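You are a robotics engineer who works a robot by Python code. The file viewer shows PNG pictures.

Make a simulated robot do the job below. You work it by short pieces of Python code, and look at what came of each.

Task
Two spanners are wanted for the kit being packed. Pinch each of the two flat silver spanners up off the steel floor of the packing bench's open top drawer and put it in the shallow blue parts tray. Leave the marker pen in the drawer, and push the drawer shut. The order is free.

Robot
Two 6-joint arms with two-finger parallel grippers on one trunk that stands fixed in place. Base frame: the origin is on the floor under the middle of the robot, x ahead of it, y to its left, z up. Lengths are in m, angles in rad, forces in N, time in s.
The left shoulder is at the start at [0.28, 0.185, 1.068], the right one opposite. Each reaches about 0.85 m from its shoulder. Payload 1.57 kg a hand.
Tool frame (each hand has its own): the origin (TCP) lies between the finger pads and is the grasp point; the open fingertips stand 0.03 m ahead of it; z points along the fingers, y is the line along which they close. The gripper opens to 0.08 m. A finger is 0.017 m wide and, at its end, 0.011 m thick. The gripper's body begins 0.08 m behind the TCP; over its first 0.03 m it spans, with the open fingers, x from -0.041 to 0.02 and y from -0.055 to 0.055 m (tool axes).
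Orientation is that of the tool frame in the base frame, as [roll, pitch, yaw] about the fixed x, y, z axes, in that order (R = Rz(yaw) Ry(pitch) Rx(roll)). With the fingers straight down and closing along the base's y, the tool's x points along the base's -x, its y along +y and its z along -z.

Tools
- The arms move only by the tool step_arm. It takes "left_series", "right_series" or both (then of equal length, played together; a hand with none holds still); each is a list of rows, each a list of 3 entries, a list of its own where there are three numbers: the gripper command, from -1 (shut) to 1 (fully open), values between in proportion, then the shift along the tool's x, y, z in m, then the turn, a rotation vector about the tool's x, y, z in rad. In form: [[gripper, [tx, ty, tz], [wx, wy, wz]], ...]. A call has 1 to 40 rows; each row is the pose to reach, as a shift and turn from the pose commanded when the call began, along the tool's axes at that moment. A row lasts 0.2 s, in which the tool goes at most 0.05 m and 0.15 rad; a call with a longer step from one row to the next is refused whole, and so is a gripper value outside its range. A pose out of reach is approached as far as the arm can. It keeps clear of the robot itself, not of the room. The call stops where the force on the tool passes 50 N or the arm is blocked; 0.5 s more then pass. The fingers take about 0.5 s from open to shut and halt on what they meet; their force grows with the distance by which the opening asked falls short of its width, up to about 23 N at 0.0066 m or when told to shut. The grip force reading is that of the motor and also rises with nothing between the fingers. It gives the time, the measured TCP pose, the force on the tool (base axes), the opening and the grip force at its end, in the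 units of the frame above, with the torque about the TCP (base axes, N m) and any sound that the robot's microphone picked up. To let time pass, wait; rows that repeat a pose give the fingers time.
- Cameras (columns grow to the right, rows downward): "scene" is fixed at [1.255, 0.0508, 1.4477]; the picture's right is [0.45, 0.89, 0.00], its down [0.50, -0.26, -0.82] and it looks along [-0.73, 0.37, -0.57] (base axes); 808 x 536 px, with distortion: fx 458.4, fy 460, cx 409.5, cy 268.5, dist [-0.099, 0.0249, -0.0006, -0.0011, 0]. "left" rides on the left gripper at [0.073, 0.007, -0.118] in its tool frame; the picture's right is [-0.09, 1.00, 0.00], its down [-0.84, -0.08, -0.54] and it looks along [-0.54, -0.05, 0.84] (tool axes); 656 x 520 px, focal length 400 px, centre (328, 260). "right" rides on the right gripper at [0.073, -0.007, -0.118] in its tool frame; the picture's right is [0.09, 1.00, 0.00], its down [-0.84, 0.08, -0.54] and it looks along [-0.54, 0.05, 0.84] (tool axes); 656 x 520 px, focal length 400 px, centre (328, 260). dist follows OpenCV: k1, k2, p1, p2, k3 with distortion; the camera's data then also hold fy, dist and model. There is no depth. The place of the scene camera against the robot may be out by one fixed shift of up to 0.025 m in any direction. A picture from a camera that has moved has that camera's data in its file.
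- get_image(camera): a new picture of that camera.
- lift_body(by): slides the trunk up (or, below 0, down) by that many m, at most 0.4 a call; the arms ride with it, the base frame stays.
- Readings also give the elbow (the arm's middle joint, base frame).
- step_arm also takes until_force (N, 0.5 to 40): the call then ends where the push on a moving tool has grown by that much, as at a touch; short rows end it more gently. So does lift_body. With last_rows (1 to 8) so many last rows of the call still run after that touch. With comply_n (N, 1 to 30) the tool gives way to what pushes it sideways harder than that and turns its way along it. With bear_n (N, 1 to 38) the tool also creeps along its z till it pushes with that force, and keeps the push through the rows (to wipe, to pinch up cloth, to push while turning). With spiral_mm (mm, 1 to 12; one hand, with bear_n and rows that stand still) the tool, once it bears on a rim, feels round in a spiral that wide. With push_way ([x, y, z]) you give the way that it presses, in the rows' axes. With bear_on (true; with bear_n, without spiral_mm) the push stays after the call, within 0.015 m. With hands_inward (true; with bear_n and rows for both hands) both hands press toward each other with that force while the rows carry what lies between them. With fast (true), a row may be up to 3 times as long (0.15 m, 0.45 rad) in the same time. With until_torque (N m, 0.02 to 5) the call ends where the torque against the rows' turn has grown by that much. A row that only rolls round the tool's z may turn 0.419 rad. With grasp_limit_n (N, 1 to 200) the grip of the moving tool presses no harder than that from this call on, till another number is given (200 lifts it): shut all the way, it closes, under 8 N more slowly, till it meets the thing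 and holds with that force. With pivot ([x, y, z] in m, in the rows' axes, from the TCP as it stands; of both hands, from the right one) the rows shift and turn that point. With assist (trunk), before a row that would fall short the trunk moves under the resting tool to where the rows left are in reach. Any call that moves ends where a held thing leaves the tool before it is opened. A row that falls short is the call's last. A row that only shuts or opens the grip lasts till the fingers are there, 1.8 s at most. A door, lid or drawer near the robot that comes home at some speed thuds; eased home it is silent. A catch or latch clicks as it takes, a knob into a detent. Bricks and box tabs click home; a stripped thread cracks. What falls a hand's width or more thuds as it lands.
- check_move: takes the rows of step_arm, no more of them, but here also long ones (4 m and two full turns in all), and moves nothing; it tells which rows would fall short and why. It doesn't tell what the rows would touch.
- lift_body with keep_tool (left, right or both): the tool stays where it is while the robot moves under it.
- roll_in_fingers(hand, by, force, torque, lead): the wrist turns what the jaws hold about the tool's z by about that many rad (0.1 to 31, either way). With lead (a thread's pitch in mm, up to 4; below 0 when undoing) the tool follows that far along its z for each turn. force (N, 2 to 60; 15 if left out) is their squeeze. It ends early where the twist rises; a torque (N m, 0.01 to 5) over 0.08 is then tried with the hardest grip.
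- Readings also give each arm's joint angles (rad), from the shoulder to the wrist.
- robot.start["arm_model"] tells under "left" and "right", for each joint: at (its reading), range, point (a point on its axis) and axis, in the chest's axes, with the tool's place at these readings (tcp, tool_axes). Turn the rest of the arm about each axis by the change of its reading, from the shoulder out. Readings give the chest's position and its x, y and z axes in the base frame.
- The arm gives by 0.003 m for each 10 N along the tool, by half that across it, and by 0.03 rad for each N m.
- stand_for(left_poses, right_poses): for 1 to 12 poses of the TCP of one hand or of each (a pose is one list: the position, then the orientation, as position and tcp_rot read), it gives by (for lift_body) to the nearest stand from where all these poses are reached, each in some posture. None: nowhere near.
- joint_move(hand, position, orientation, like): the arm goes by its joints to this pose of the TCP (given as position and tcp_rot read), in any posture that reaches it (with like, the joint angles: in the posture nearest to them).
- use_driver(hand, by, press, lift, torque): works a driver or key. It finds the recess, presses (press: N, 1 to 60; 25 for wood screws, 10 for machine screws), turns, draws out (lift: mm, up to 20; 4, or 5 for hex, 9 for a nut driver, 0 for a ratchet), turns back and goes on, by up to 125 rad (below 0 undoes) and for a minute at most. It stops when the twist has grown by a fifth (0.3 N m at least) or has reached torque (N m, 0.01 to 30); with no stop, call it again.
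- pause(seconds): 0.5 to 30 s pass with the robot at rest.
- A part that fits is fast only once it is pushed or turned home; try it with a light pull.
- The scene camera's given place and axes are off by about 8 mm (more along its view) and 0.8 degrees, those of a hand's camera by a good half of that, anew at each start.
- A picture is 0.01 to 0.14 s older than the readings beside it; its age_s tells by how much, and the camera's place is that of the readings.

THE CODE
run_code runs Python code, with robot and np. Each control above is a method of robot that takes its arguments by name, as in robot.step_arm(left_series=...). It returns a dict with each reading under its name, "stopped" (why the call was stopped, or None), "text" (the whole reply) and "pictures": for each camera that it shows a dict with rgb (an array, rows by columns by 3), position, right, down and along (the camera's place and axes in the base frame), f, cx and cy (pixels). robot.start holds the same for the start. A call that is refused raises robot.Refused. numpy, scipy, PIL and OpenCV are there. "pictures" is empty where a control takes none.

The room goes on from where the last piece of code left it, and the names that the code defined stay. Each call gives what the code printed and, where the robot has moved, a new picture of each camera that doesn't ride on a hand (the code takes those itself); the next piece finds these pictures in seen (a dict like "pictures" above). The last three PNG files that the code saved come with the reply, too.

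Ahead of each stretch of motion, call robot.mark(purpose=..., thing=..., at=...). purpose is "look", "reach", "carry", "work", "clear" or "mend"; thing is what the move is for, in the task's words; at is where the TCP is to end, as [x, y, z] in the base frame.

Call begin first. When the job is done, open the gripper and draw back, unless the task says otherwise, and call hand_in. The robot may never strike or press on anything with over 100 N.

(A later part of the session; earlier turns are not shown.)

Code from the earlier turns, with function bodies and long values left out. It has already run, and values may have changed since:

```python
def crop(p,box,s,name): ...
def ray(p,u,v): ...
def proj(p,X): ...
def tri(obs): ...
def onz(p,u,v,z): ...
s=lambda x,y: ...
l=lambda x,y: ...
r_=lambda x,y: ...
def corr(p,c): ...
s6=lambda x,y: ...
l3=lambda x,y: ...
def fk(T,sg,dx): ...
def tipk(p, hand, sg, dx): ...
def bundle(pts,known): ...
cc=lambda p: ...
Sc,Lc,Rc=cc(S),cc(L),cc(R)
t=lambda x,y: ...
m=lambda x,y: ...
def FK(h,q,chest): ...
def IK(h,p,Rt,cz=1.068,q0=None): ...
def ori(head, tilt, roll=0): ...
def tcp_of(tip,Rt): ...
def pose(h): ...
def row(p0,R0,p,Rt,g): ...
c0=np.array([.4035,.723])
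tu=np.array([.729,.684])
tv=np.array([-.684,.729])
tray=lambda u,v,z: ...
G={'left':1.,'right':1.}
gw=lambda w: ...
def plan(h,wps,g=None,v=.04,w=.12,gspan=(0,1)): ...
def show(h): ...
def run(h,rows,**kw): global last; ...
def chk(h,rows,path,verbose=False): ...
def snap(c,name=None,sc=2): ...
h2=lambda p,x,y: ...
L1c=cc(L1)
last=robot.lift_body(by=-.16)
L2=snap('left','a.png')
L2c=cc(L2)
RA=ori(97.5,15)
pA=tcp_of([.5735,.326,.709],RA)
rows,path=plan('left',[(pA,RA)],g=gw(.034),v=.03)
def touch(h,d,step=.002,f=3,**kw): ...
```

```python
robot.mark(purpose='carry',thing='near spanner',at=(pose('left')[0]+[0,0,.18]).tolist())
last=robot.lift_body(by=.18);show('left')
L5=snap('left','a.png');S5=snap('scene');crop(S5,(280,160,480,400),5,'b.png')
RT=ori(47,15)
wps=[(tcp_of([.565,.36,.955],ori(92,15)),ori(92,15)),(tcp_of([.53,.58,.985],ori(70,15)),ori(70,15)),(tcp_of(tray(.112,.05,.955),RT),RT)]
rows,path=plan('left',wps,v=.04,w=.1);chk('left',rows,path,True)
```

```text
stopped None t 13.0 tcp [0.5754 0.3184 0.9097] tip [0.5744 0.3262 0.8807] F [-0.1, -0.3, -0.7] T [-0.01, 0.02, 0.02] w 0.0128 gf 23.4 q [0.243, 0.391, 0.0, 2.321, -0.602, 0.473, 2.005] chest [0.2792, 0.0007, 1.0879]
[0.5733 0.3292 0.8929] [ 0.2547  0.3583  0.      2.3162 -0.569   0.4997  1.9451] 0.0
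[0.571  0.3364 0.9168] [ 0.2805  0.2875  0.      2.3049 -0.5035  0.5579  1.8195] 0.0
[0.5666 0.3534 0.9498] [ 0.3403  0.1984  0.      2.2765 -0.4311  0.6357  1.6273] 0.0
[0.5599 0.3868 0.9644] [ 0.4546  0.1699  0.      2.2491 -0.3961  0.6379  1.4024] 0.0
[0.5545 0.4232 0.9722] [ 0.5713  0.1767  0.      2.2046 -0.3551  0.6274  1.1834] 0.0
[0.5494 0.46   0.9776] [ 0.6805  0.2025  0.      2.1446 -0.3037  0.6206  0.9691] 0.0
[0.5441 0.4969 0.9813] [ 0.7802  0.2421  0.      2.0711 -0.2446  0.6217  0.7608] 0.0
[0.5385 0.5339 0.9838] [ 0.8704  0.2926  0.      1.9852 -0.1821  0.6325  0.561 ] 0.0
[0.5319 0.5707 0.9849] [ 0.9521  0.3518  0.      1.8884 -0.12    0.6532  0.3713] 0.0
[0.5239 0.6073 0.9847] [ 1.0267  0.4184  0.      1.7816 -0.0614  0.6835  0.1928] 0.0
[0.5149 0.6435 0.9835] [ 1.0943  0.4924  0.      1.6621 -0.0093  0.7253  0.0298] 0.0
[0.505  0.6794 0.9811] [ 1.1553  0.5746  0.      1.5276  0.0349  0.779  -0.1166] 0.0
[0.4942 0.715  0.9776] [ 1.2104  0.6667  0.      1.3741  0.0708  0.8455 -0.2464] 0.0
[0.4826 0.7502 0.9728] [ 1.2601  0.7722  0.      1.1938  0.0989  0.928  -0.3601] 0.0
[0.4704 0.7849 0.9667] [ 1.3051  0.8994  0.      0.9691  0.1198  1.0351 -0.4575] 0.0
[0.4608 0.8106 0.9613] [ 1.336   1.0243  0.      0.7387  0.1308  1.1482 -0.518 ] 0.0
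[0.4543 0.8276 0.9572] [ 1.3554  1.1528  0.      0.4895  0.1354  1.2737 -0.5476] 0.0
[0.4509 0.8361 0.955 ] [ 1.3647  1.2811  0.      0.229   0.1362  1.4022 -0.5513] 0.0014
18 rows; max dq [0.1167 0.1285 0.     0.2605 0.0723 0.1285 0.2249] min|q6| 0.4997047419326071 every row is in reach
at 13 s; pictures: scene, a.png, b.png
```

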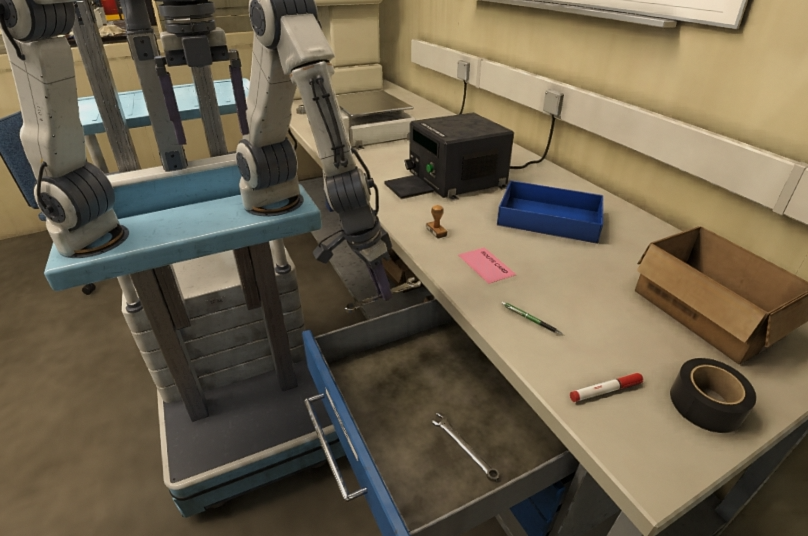

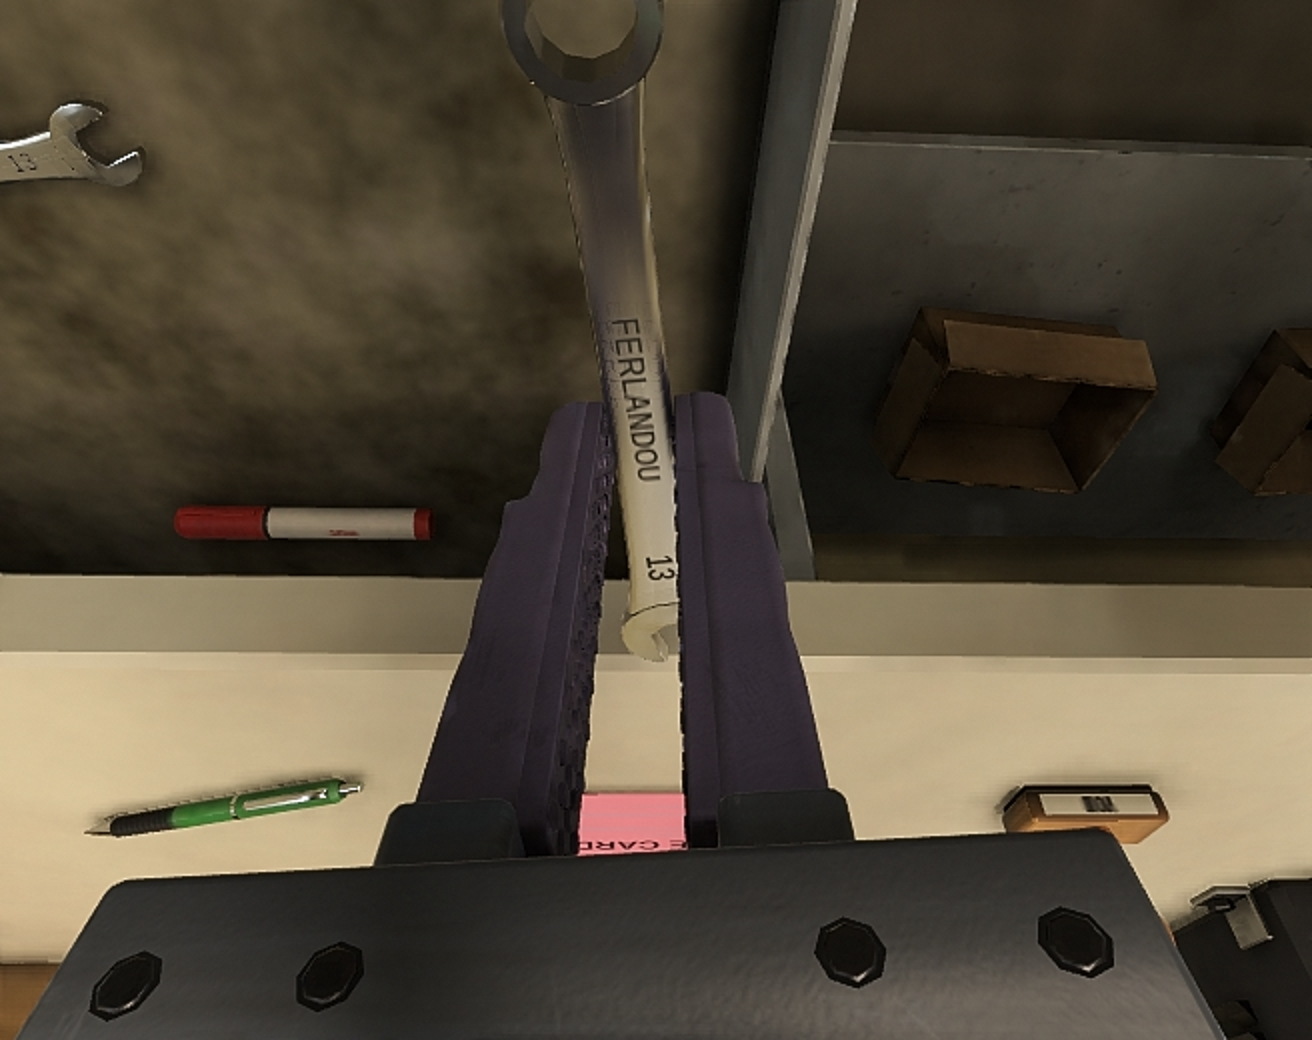

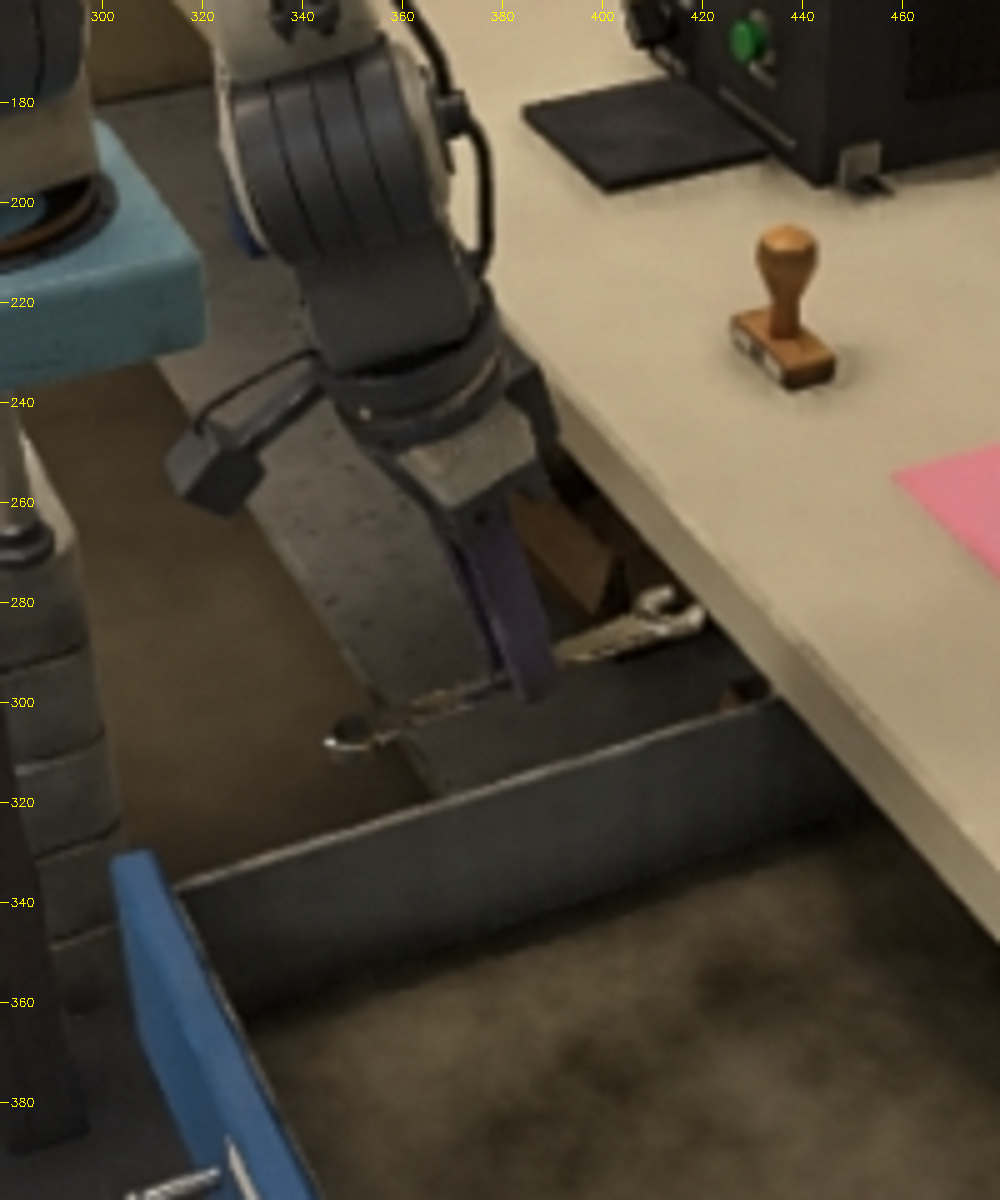

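```python
RT=ori(46,16)
wps=[(tcp_of([.565,.37,.94],ori(92,15)),ori(92,15)),(tcp_of([.53,.58,.965],ori(70,15)),ori(70,15)),(tcp_of(tray(.108,.042,.94),RT),RT)]
rows,path=plan('left',wps,v=.04,w=.1)
if chk('left',rows,path):
    robot.mark(purpose='carry',thing='near spanner',at=tcp_of(tray(.11,.045,.867),RT).tolist());run('left',rows)
    L6=snap('left','a.png');S6=snap('scene');crop(S6,(440,80,640,260),6,'b.png')
```

```text
17 rows; max dq [0.1198 0.1151 0.     0.2037 0.0733 0.0966 0.2275] min|q6| 0.4951581912429261 every row is in reach
stopped None t 17.0 tcp [0.448  0.8225 0.9686] tip [0.4538 0.8285 0.9398] F [0.7, 0.5, -1.4] T [-0.04, 0.01, 0.01] w 0.0128 gf 23.0 q [1.365, 1.117, 0.0, 0.625, 0.164, 1.166, -0.606] chest [0.2792, 0.0007, 1.088]
  | left joints allow a turn about the tool's z of: [2.269, -3.491]
at 17 s; pictures: scene, a.png, b.png
```

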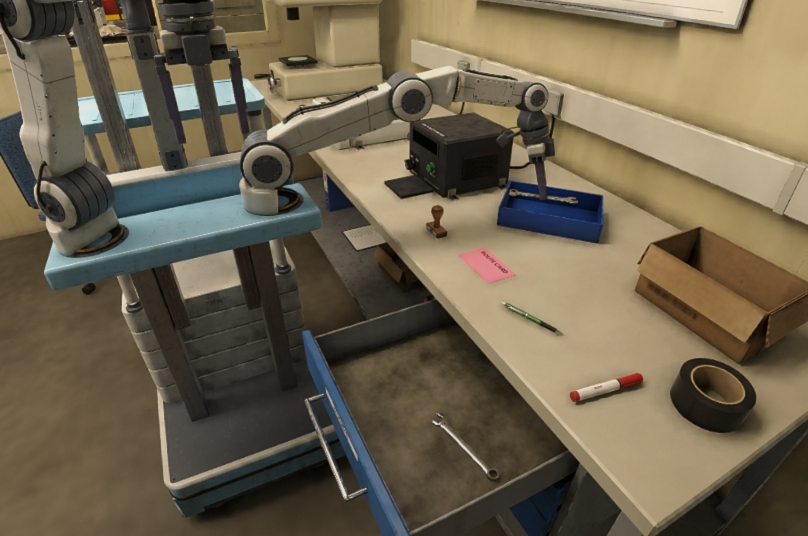

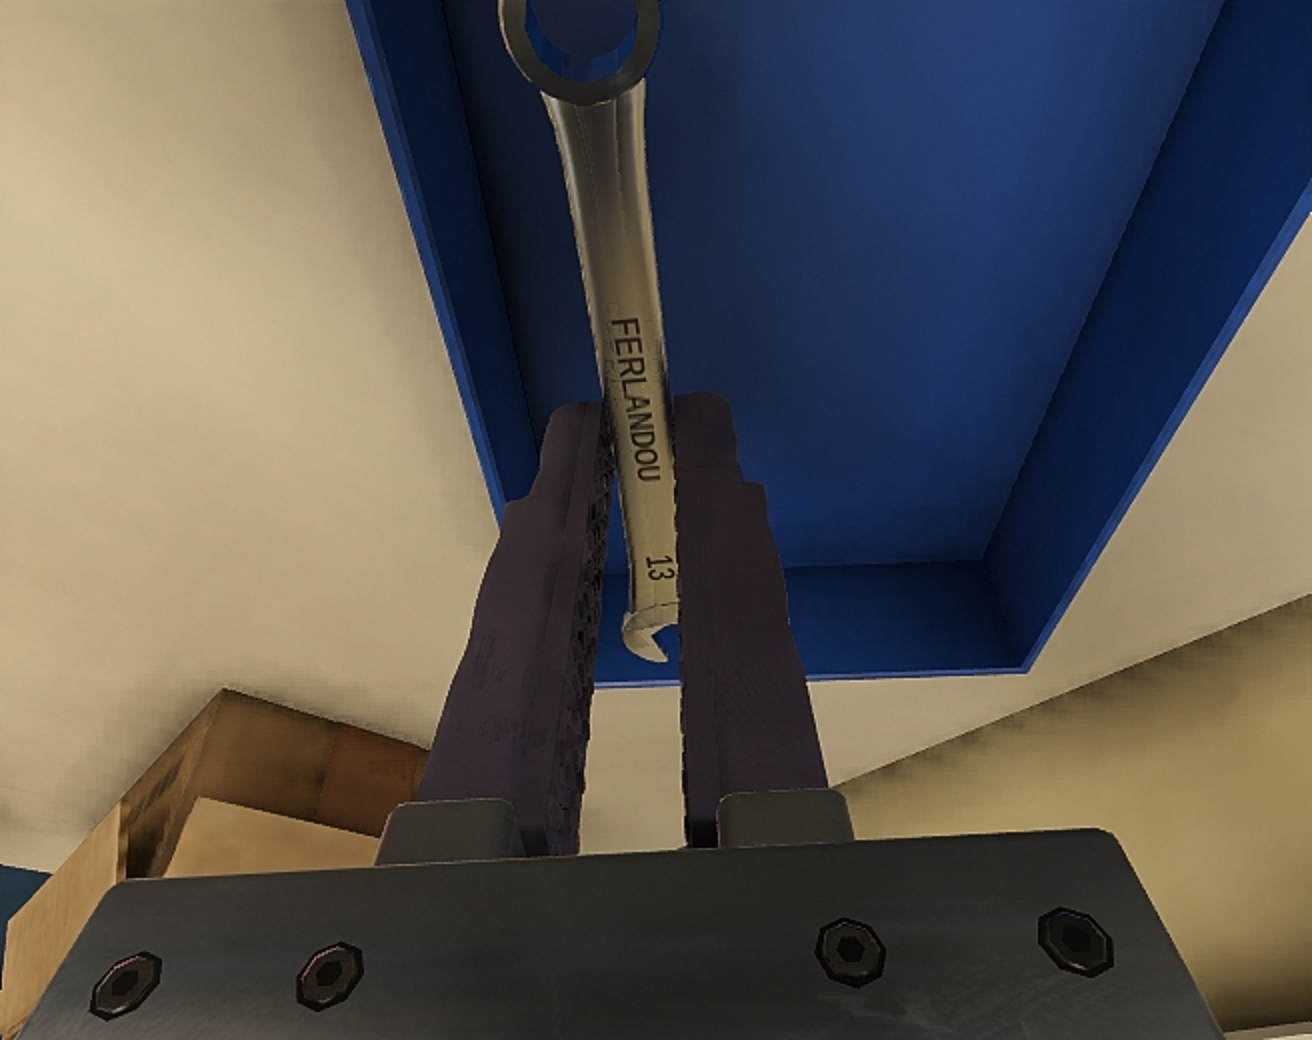

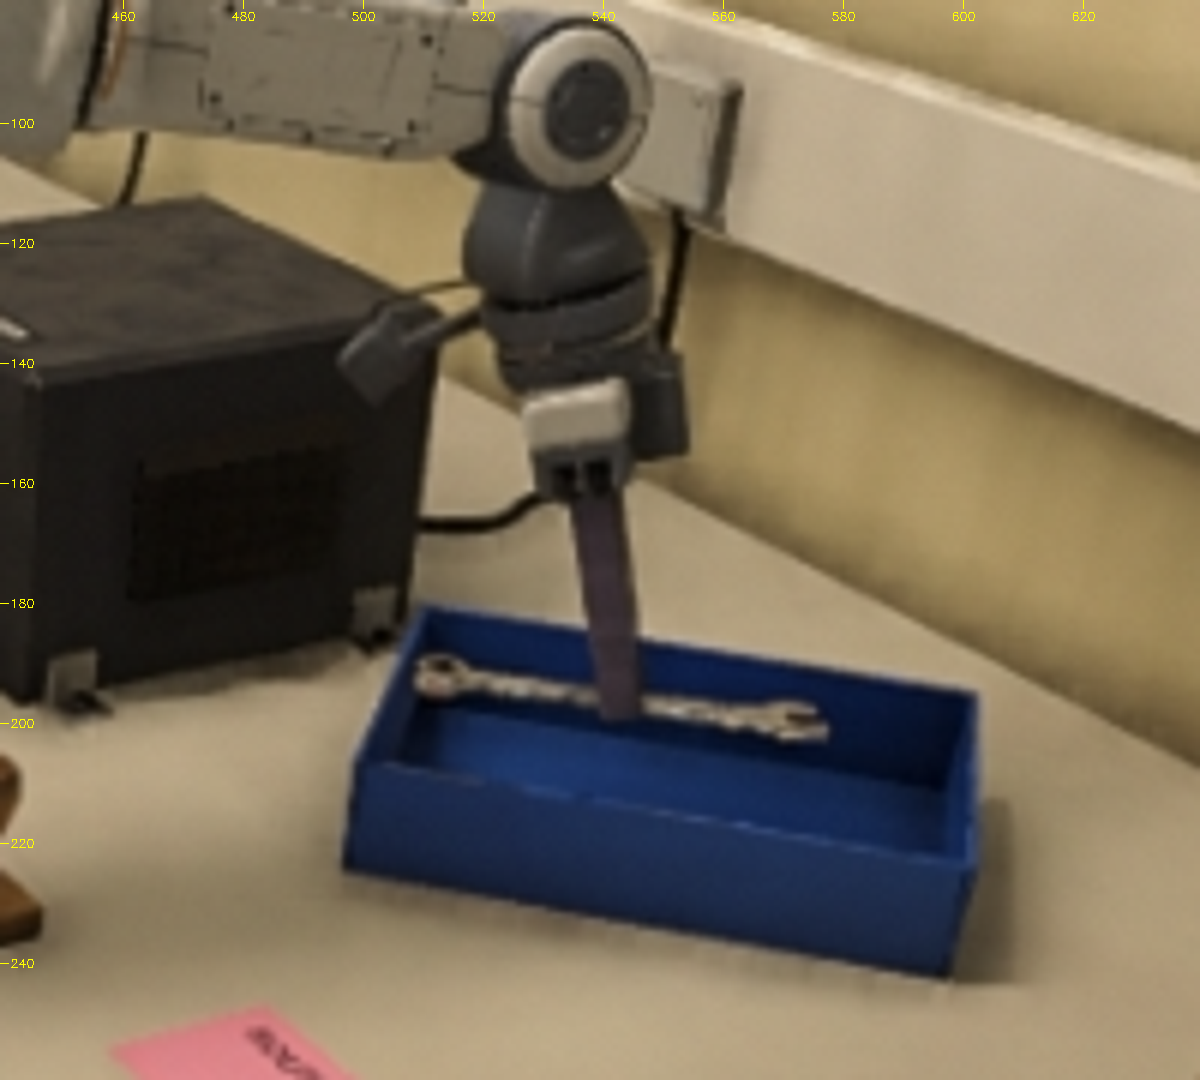

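```python
L6c=cc(L6);uv=lambda X:np.array([(X[:2]-c0)@tu,(X[:2]-c0)@tv,X[2]])
e=[uv(onz(*h2(L6c,*q),.912)) for q in((345,2),(499,530),(1029,673),(1310,212))];print(e)
print(uv(tri([h2(L6c,1029,673),(Sc,*t(738,212))])[0]),uv(tri([h2(L6c,983,560),(Sc,*t(704,310))])[0]))
RT=ori(45,15);pT=tcp_of(tray(.114,.045,.877),RT)
rows,path=plan('left',[(pT,RT)],v=.022)
if abs(e[0][1])<.01 and abs(e[2][0]-.26)<.012 and chk('left',rows,path):
    run('left',rows)
    if not last['stopped'] and last['left_ft_force'][2]<1: touch('left',[0,0,-.02],step=.0015,f=2.)
    L7=snap('left','a.png');S7=snap('scene');crop(S7,(440,80,640,260),6,'b.png')
```

```text
[array([ 0.0359, -0.0048,  0.912 ]), array([ 0.1675, -0.0047,  0.912 ]), array([0.2606, 0.1745, 0.912 ]), array([0.0806, 0.1746, 0.912 ])]
[0.257  0.1727 0.9138] [0.2525 0.1689 0.8646]
6 rows; max dq [0.0013 0.0361 0.     0.0184 0.0015 0.0158 0.007 ] min|q6| 1.1292225025192129 every row is in reach
stopped None t 18.5 tcp [0.4482 0.8266 0.9074] tip [0.4538 0.8322 0.8785] F [-1.1, -0.2, -1.3] T [-0.04, 0.02, 0.01] w 0.0128 gf 23.0 q [1.363, 1.234, 0.0, 0.59, 0.162, 1.098, -0.635] chest [0.2792, 0.0008, 1.088]
  | left joints allow a turn about the tool's z of: [2.269, -3.491]
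stopped stopped in row 11 (left hand): the force on the tool changed by as much as was asked; the commanded pose now lies on the row's line, as far along as the tool got t 21.3 tcp [0.4489 0.8279 0.8946] tip [0.4544 0.8333 0.8656] F [0.1, 0.0, 1.0] T [0.08, -0.1, -0.01] w 0.0128 gf 23.1 q [1.363, 1.267, 0.0, 0.559, 0.162, 1.101, -0.635] chest [0.2792, 0.0007, 1.088]
  | left joints allow a turn about the tool's z of: [2.269, -3.491]
  | stopped in row 11 (left hand): the force on the tool changed by as much as was asked; the commanded pose now lies on the row's line, as far along as the tool got
at 21 s; pictures: scene, a.png, b.png
```

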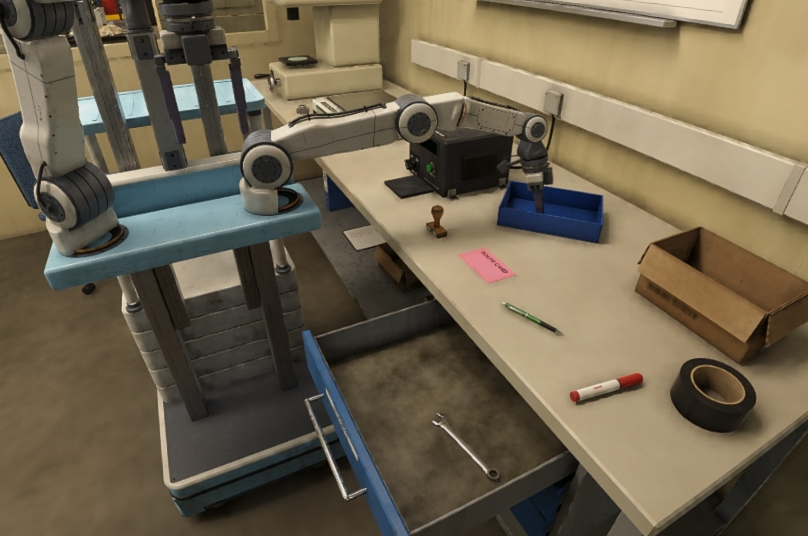

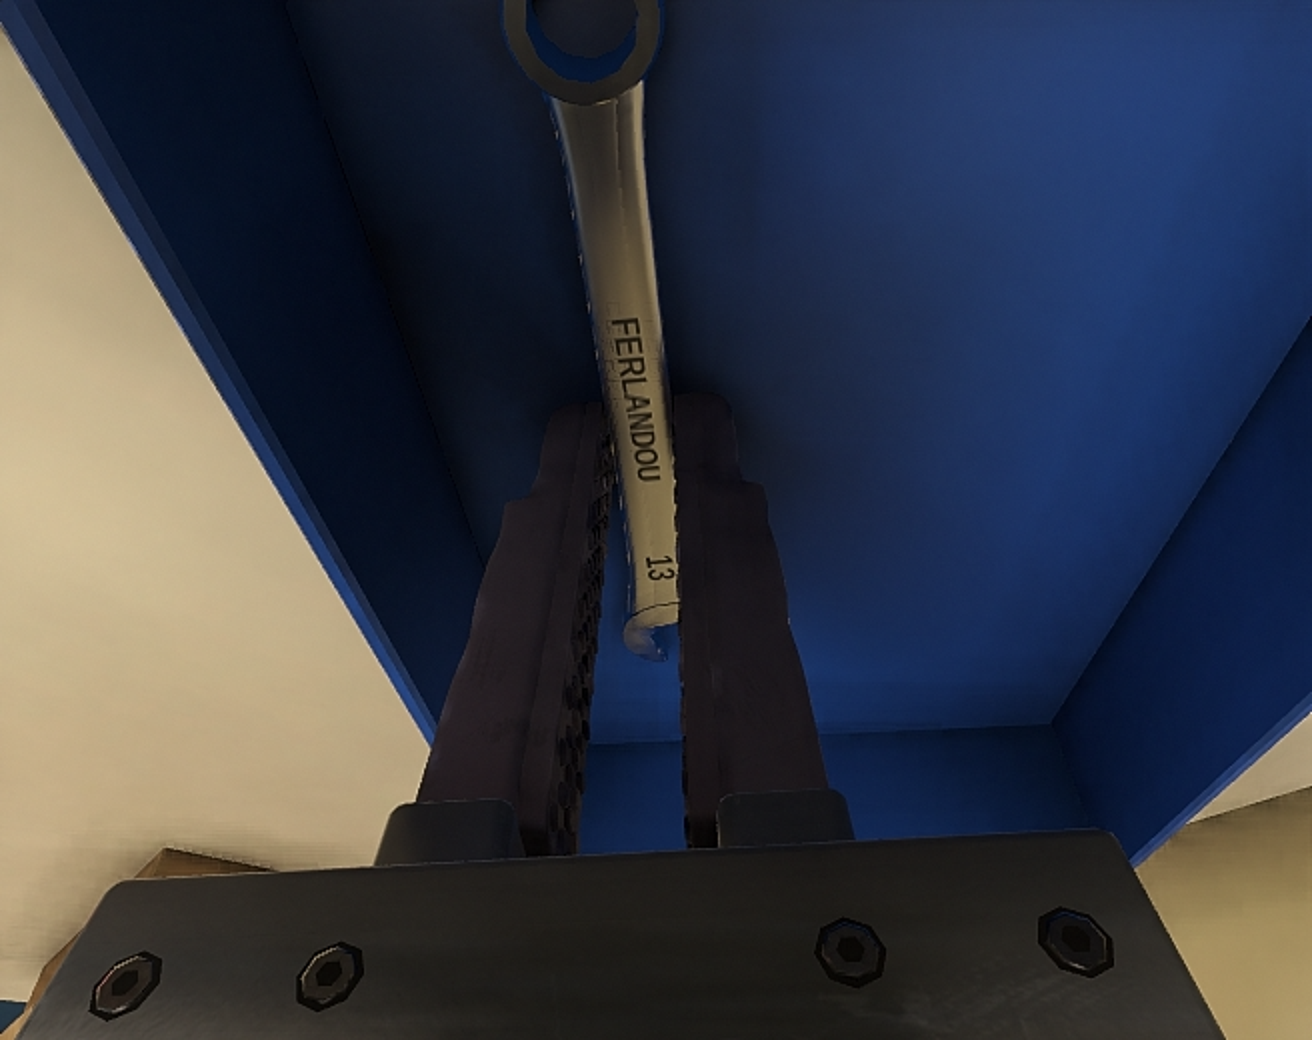

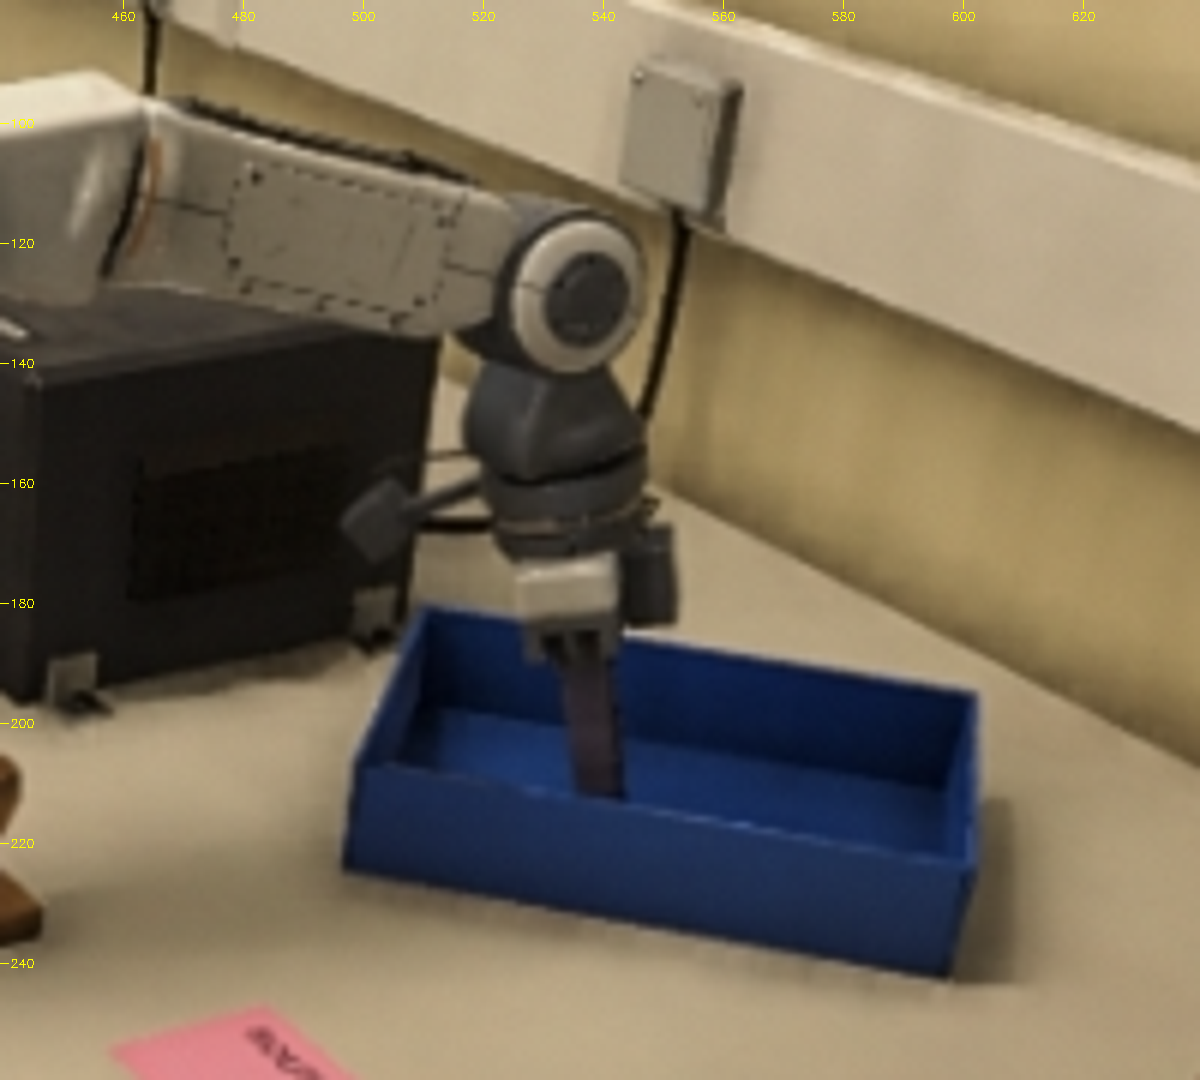

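```python
RB=ori(9.8,22);print(IK('left',tcp_of([.843,.359,.703],RB),RB,.918));RT2=ori(47,22);print(IK('left',tcp_of(tray(.108,.09,.867),RT2),RT2,1.098),IK('left',tcp_of(tray(.106,.085,.935),RT2),RT2,1.098))
robot.mark(purpose='clear',thing='near spanner',at=tcp_of(tray(.108,.042,.94),RT).tolist())
run('left',[[gw(.034),[0,0,0],[0,0,0]]])
pB=tcp_of([.843,.359,.95],RB)
wps=[(tcp_of(tray(.109,.043,.925),RT),RT),(tcp_of([.475,.785,.965],ori(43,16)),ori(43,16)),(tcp_of([.68,.58,.975],ori(27,19)),ori(27,19)),(pB,RB)]
rows,path=plan('left',wps,v=.042,w=.1)
if last['left_grip_width']>.028 and chk('left',rows,path):
    robot.mark(purpose='reach',thing='second spanner',at=pB.tolist());run('left',rows)
    L8=snap('left','a.png')
```

```text
(array([ 0.3246,  0.8102,  0.    ,  1.5394,  0.1425,  0.4158, -0.273 ]), np.float64(1.6458160943651388e-14))
(array([ 1.447 ,  1.2719,  0.    ,  0.6169,  0.2725,  0.9543, -0.7514]), np.float64(2.0728053252670583e-09)) (array([ 1.4428,  1.1579,  0.    ,  0.6225,  0.2532,  1.0579, -0.7134]), np.float64(4.659823622699942e-10))
stopped None t 21.8 tcp [0.4497 0.8268 0.8961] tip [0.4553 0.8322 0.8671] F [0.0, 0.8, 0.4] T [0.0, -0.01, -0.03] w 0.0337 gf 0.1 q [1.363, 1.258, 0.0, 0.576, 0.164, 1.091, -0.637] chest [0.2792, 0.0007, 1.088]
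  | left joints allow a turn about the tool's z of: [2.269, -3.491]
19 rows; max dq [0.0789 0.1678 0.     0.2741 0.0153 0.1165 0.0388] min|q6| 0.5946032502317564 every row is in reach
stopped None t 26.2 tcp [0.8283 0.356  0.974 ] tip [0.8392 0.3579 0.9461] F [0.1, 0.1, 0.0] T [0.01, -0.02, 0.02] w 0.0337 gf 0.1 q [0.323, 0.677, 0.0, 1.499, 0.099, 0.593, -0.222] chest [0.2792, 0.0007, 1.088]
  | left joints allow a turn about the tool's z of: [2.793, -3.142]
at 26 s; pictures: scene, a.png
```

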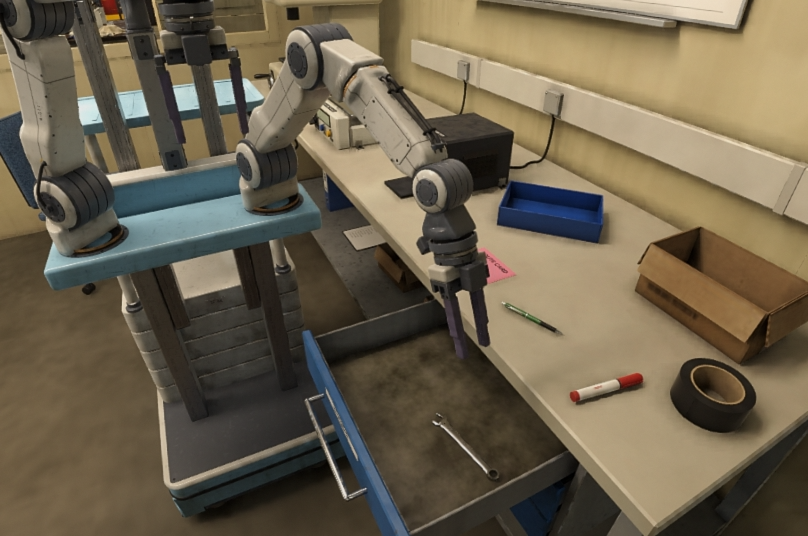

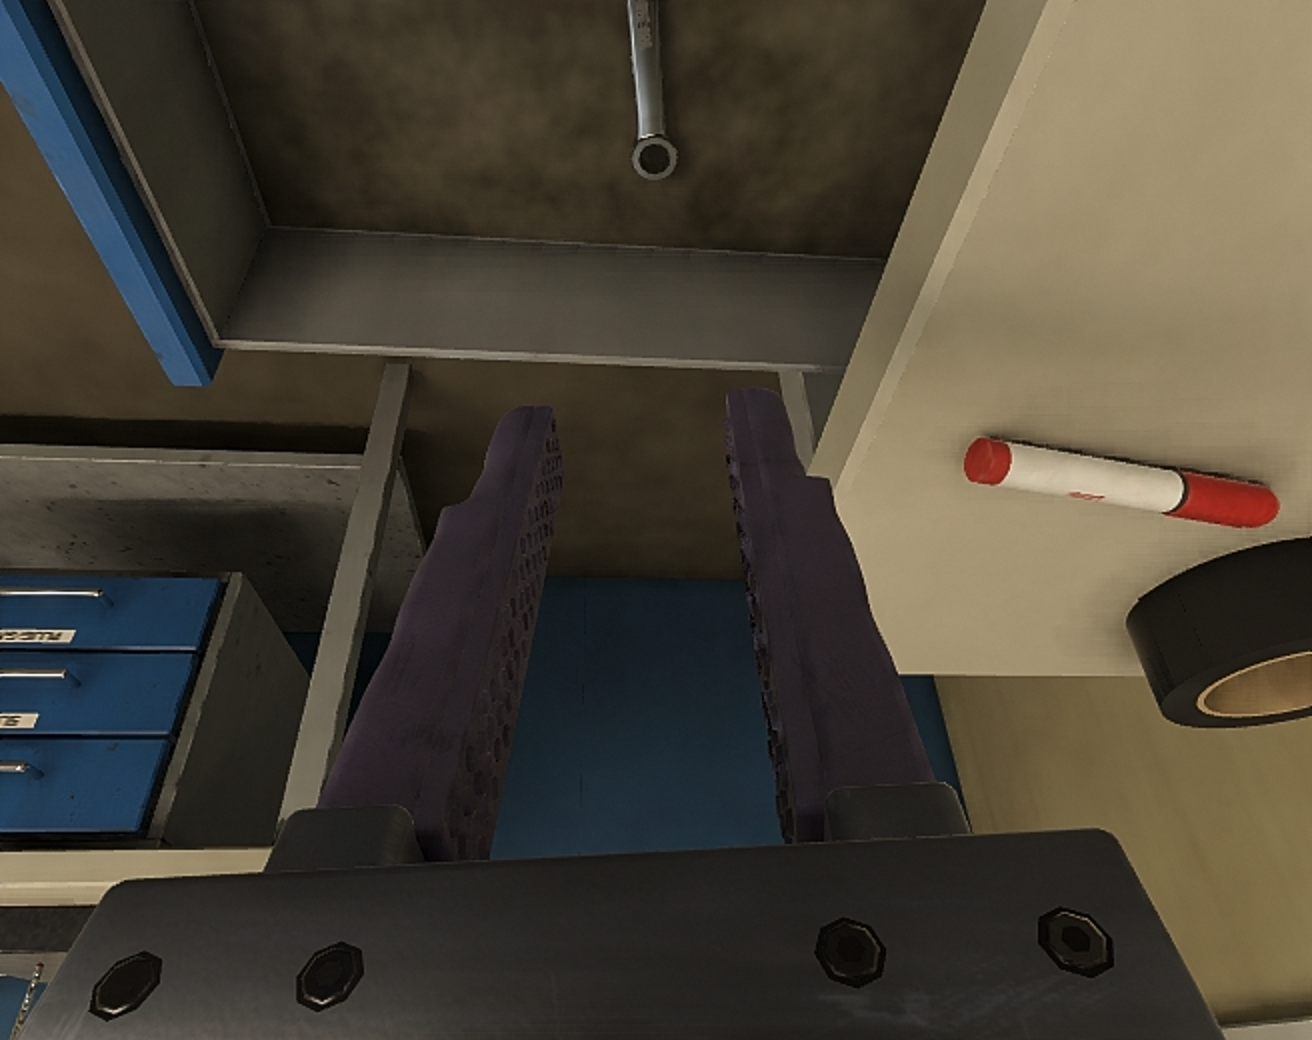

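```python
robot.mark(purpose='reach',thing='second spanner',at=(pose('left')[0]+[0,0,-.19]).tolist())
last=robot.lift_body(by=-.19);show('left')
L9=snap('left','a.png');L8c=cc(L8);L9c=cc(L9)
print([onz(*h2(L8c,*q),.705) for q in((642,2),(651,125),(655,158))])
```

```text
stopped None t 29.0 tcp [0.83   0.3561 0.785 ] tip [0.8409 0.358  0.7571] F [-0.1, 0.2, 0.7] T [-0.01, 0.02, -0.04] w 0.0337 gf 0.1 q [0.323, 0.677, 0.0, 1.497, 0.101, 0.595, -0.223] chest [0.2807, -0.0001, 0.8965]
[array([0.8561, 0.3616, 0.705 ]), array([0.9052, 0.369 , 0.705 ]), array([0.9206, 0.3721, 0.705 ])]
at 29 s; pictures: scene, a.png
```

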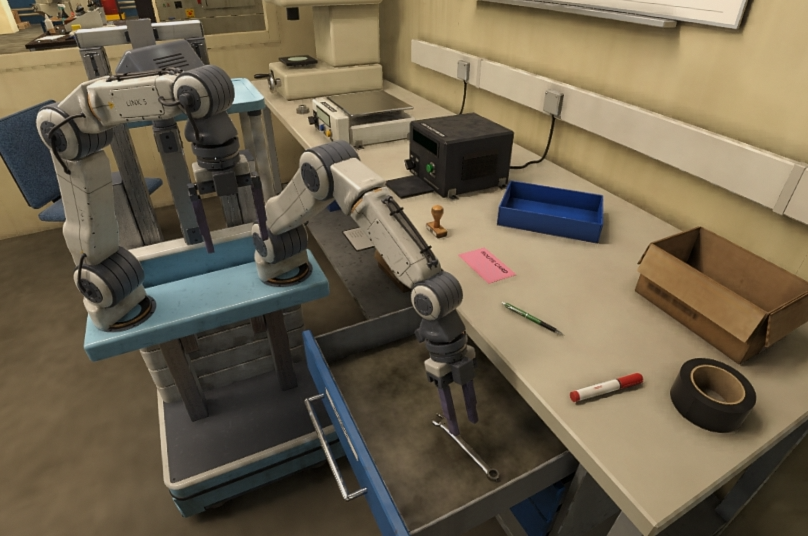

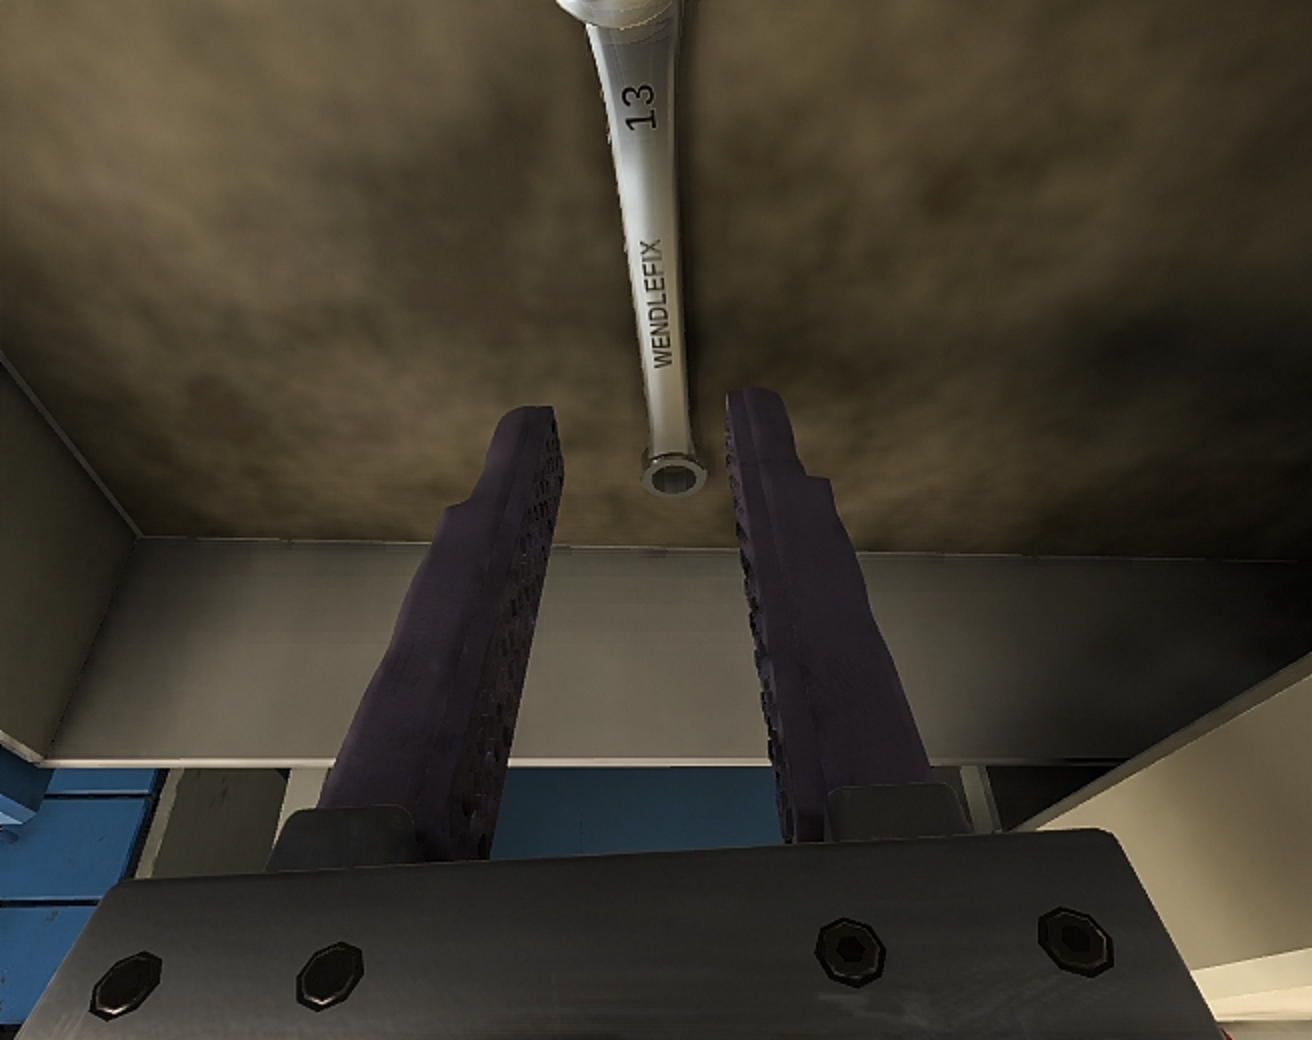

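```python
a=[onz(*h2(L9c,*q),.704) for q in((635,45),(646,170),(667,420))]+[onz(*h2(L9c,675,498),.707)]
hd=np.degrees(np.arctan2(*(a[2]-a[0])[[1,0]]));print(a,hd)
d=(a[2]-a[0])/np.linalg.norm(a[2]-a[0]);nrm=np.array([-d[1],d[0],0])
g=a[1]+d*((a[3]-a[1])@d-.087)+nrm*.0012;g[2]=.712;print(g)
RB=ori(hd,22);pB=tcp_of(g,RB)
rows,path=plan('left',[(pB,RB)],v=.025)
if np.linalg.norm(g[:2]-[.843,.36])<.01 and chk('left',rows,path):
    robot.mark(purpose='reach',thing='second spanner',at=(pB-[0,0,.009]).tolist());run('left',rows)
    if not last['stopped'] and abs(last['left_ft_force'][2])<2: touch('left',[0,0,-.018],step=.002,f=2.5)
    L10=snap('left','a.png')
```

```text
[array([0.79  , 0.3526, 0.704 ]), array([0.8157, 0.3566, 0.704 ]), array([0.8957, 0.3688, 0.704 ]), array([0.9306, 0.3747, 0.707 ])] 8.713238348404406
[0.8445 0.3623 0.712 ]
5 rows; max dq [0.003  0.0249 0.     0.0067 0.0132 0.0317 0.0214] min|q6| 0.49324890046043773 every row is in reach
stopped None t 30.4 tcp [0.8338 0.3589 0.7391] tip [0.845  0.3605 0.7113] F [-0.4, 1.0, -0.1] T [0.01, 0.01, 0.02] w 0.0337 gf 0.0 q [0.333, 0.759, 0.0, 1.52, 0.152, 0.487, -0.304] chest [0.2807, -0.0, 0.8964]
  | left joints allow a turn about the tool's z of: [2.618, -3.316]
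stopped stopped in row 7 (left hand): the force on the tool changed by as much as was asked; the commanded pose now lies on the row's line, as far along as the tool got t 32.4 tcp [0.8343 0.3601 0.7308] tip [0.8455 0.3617 0.703 ] F [-0.2, -0.6, 0.5] T [0.02, 0.02, 0.0] w 0.0337 gf 0.0 q [0.333, 0.777, 0.0, 1.524, 0.157, 0.466, -0.311] chest [0.2807, -0.0001, 0.8963]
  | left joints allow a turn about the tool's z of: [2.618, -3.316]
  | stopped in row 7 (left hand): the force on the tool changed by as much as was asked; the commanded pose now lies on the row's line, as far along as the tool got
at 32 s; pictures: scene, a.png
```

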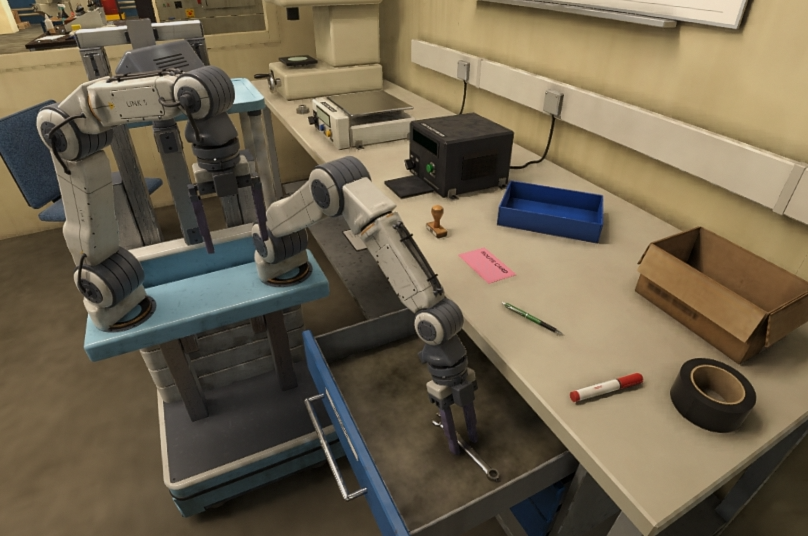

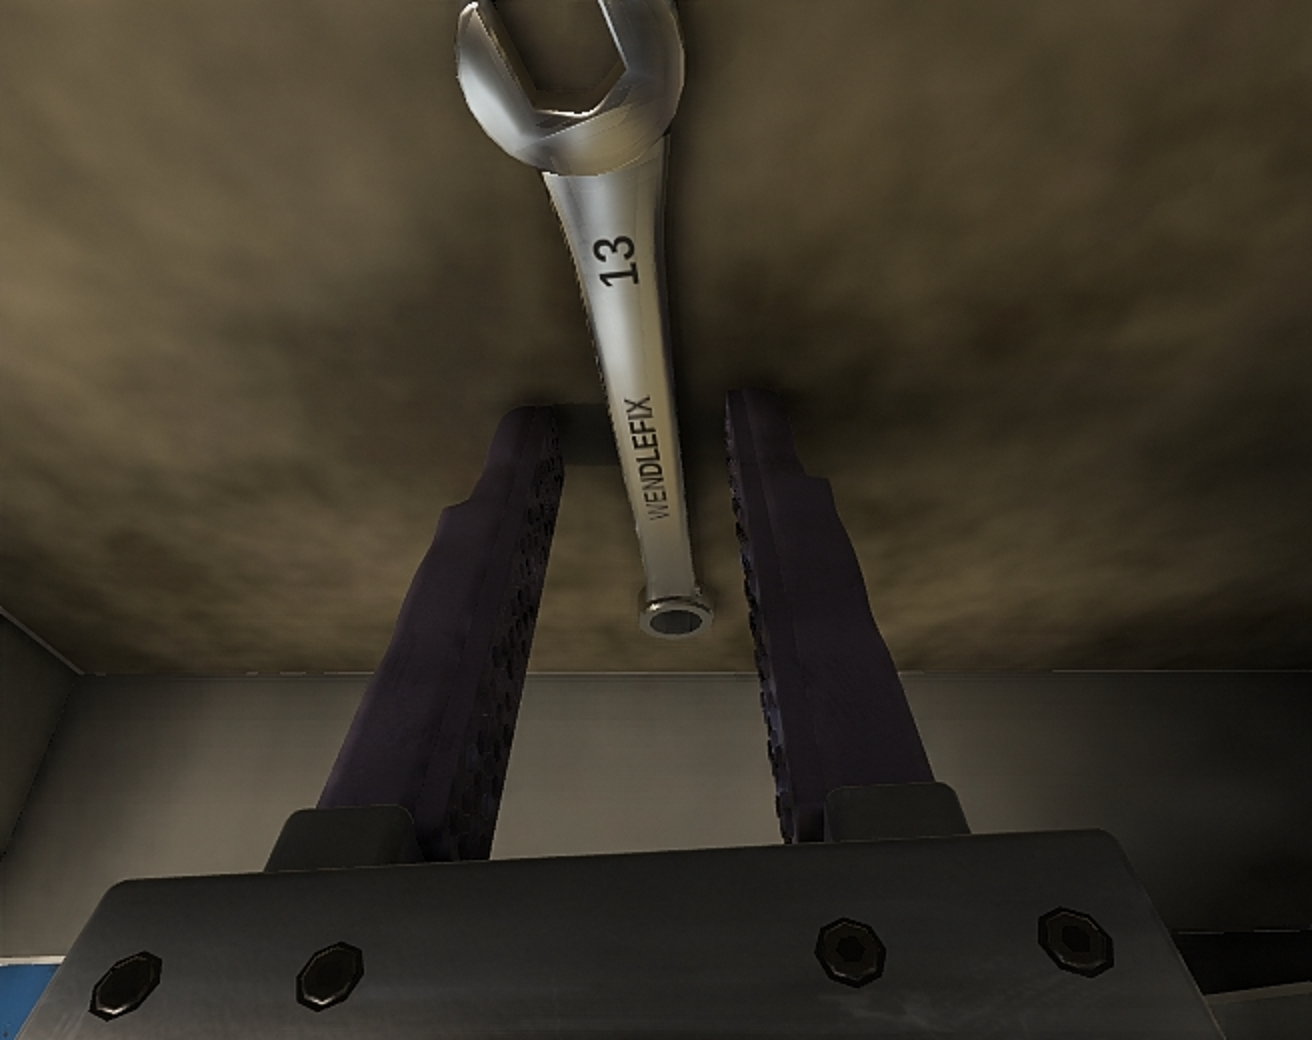

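```python
run('left',[[-1,[0,0,0],[0,0,0]]])
L11=snap('left','a.png',1)
if .009<last['left_grip_width']<.016:
    robot.mark(purpose='carry',thing='second spanner',at=(pose('left')[0]+[0,0,.2]).tolist())
    last=robot.lift_body(by=.2);show('left')
    L12=snap('left','b.png',1)
```

```text
stopped None t 32.9 tcp [0.8343 0.3604 0.7308] tip [0.8455 0.362  0.703 ] F [0.7, 0.0, 0.7] T [-0.01, 0.0, 0.03] w 0.013 gf 22.8 q [0.333, 0.777, 0.0, 1.522, 0.155, 0.466, -0.311] chest [0.2807, -0.0, 0.8964]
  | left joints allow a turn about the tool's z of: [2.618, -3.316]
stopped None t 36.0 tcp [0.8331 0.3605 0.9304] tip [0.8443 0.3621 0.9026] F [0.0, 0.5, -1.0] T [0.0, 0.0, 0.01] w 0.013 gf 23.3 q [0.333, 0.778, 0.0, 1.522, 0.157, 0.466, -0.312] chest [0.2793, 0.0, 1.0962]
at 36 s; pictures: scene, a.png, b.png
```

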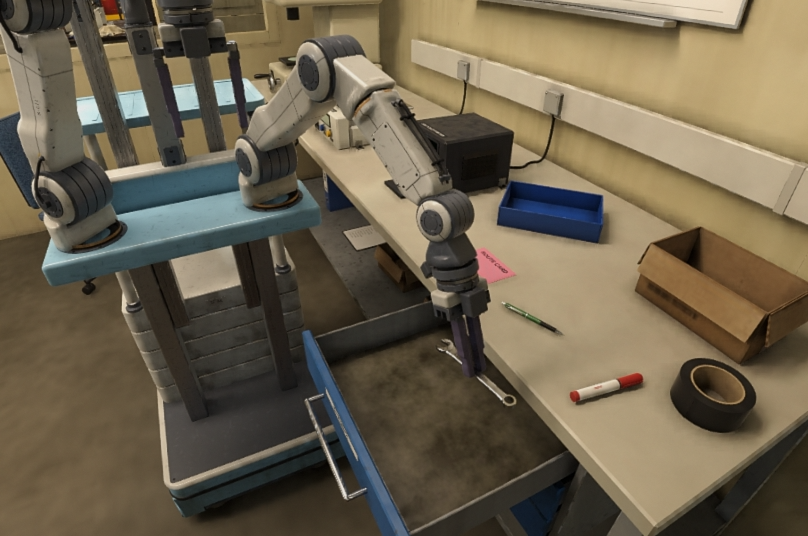

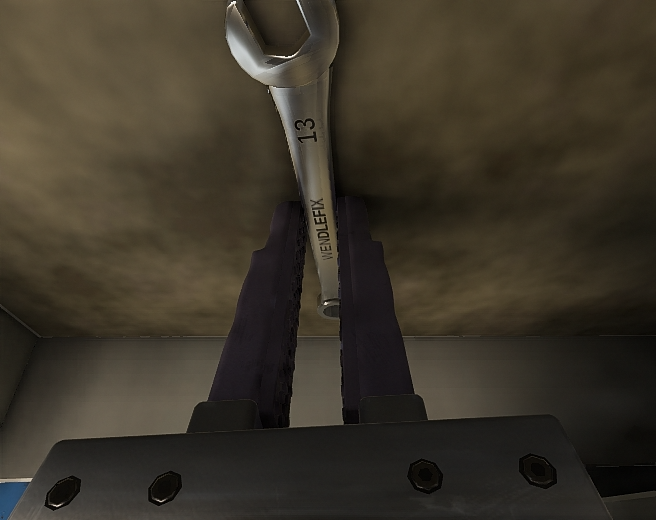

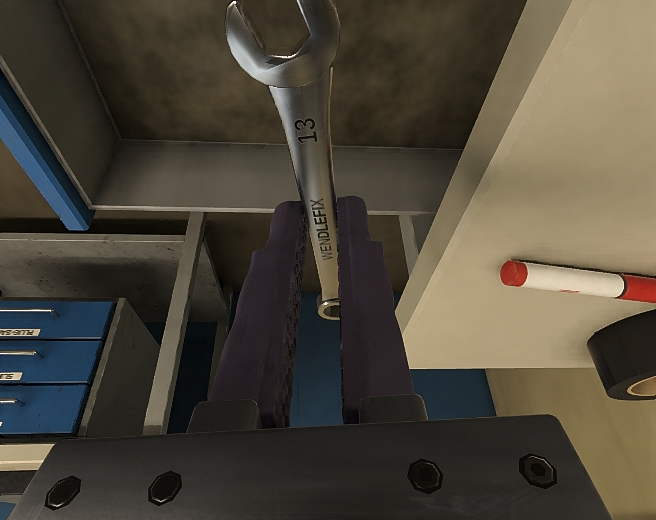

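```python
RT2=ori(46,22.5)
wps=[(tcp_of([.70,.53,.958],ori(24,22)),ori(24,22)),(tcp_of([.52,.755,.957],ori(39,22)),ori(39,22)),(tcp_of(tray(.109,.084,.936),RT2),RT2)]
rows,path=plan('left',wps,v=.04,w=.1)
if chk('left',rows,path):
    robot.mark(purpose='carry',thing='second spanner',at=tcp_of(tray(.112,.087,.867),RT2).tolist());run('left',rows)
    L13=snap('left','a.png');S13=snap('scene');crop(S13,(440,80,640,260),6,'b.png')
```

```text
19 rows; max dq [0.0796 0.0885 0.     0.1544 0.0226 0.0662 0.054 ] min|q6| 0.4670743302215655 every row is in reach
stopped None t 40.4 tcp [0.4174 0.8497 0.9662] tip [0.4254 0.858  0.9385] F [-0.5, 0.0, -1.2] T [0.01, 0.01, 0.02] w 0.013 gf 23.0 q [1.443, 1.152, 0.0, 0.623, 0.265, 1.059, -0.735] chest [0.2793, 0.0001, 1.0962]
  | left joints allow a turn about the tool's z of: [2.269, -3.665]
at 40 s; pictures: scene, a.png, b.png
```

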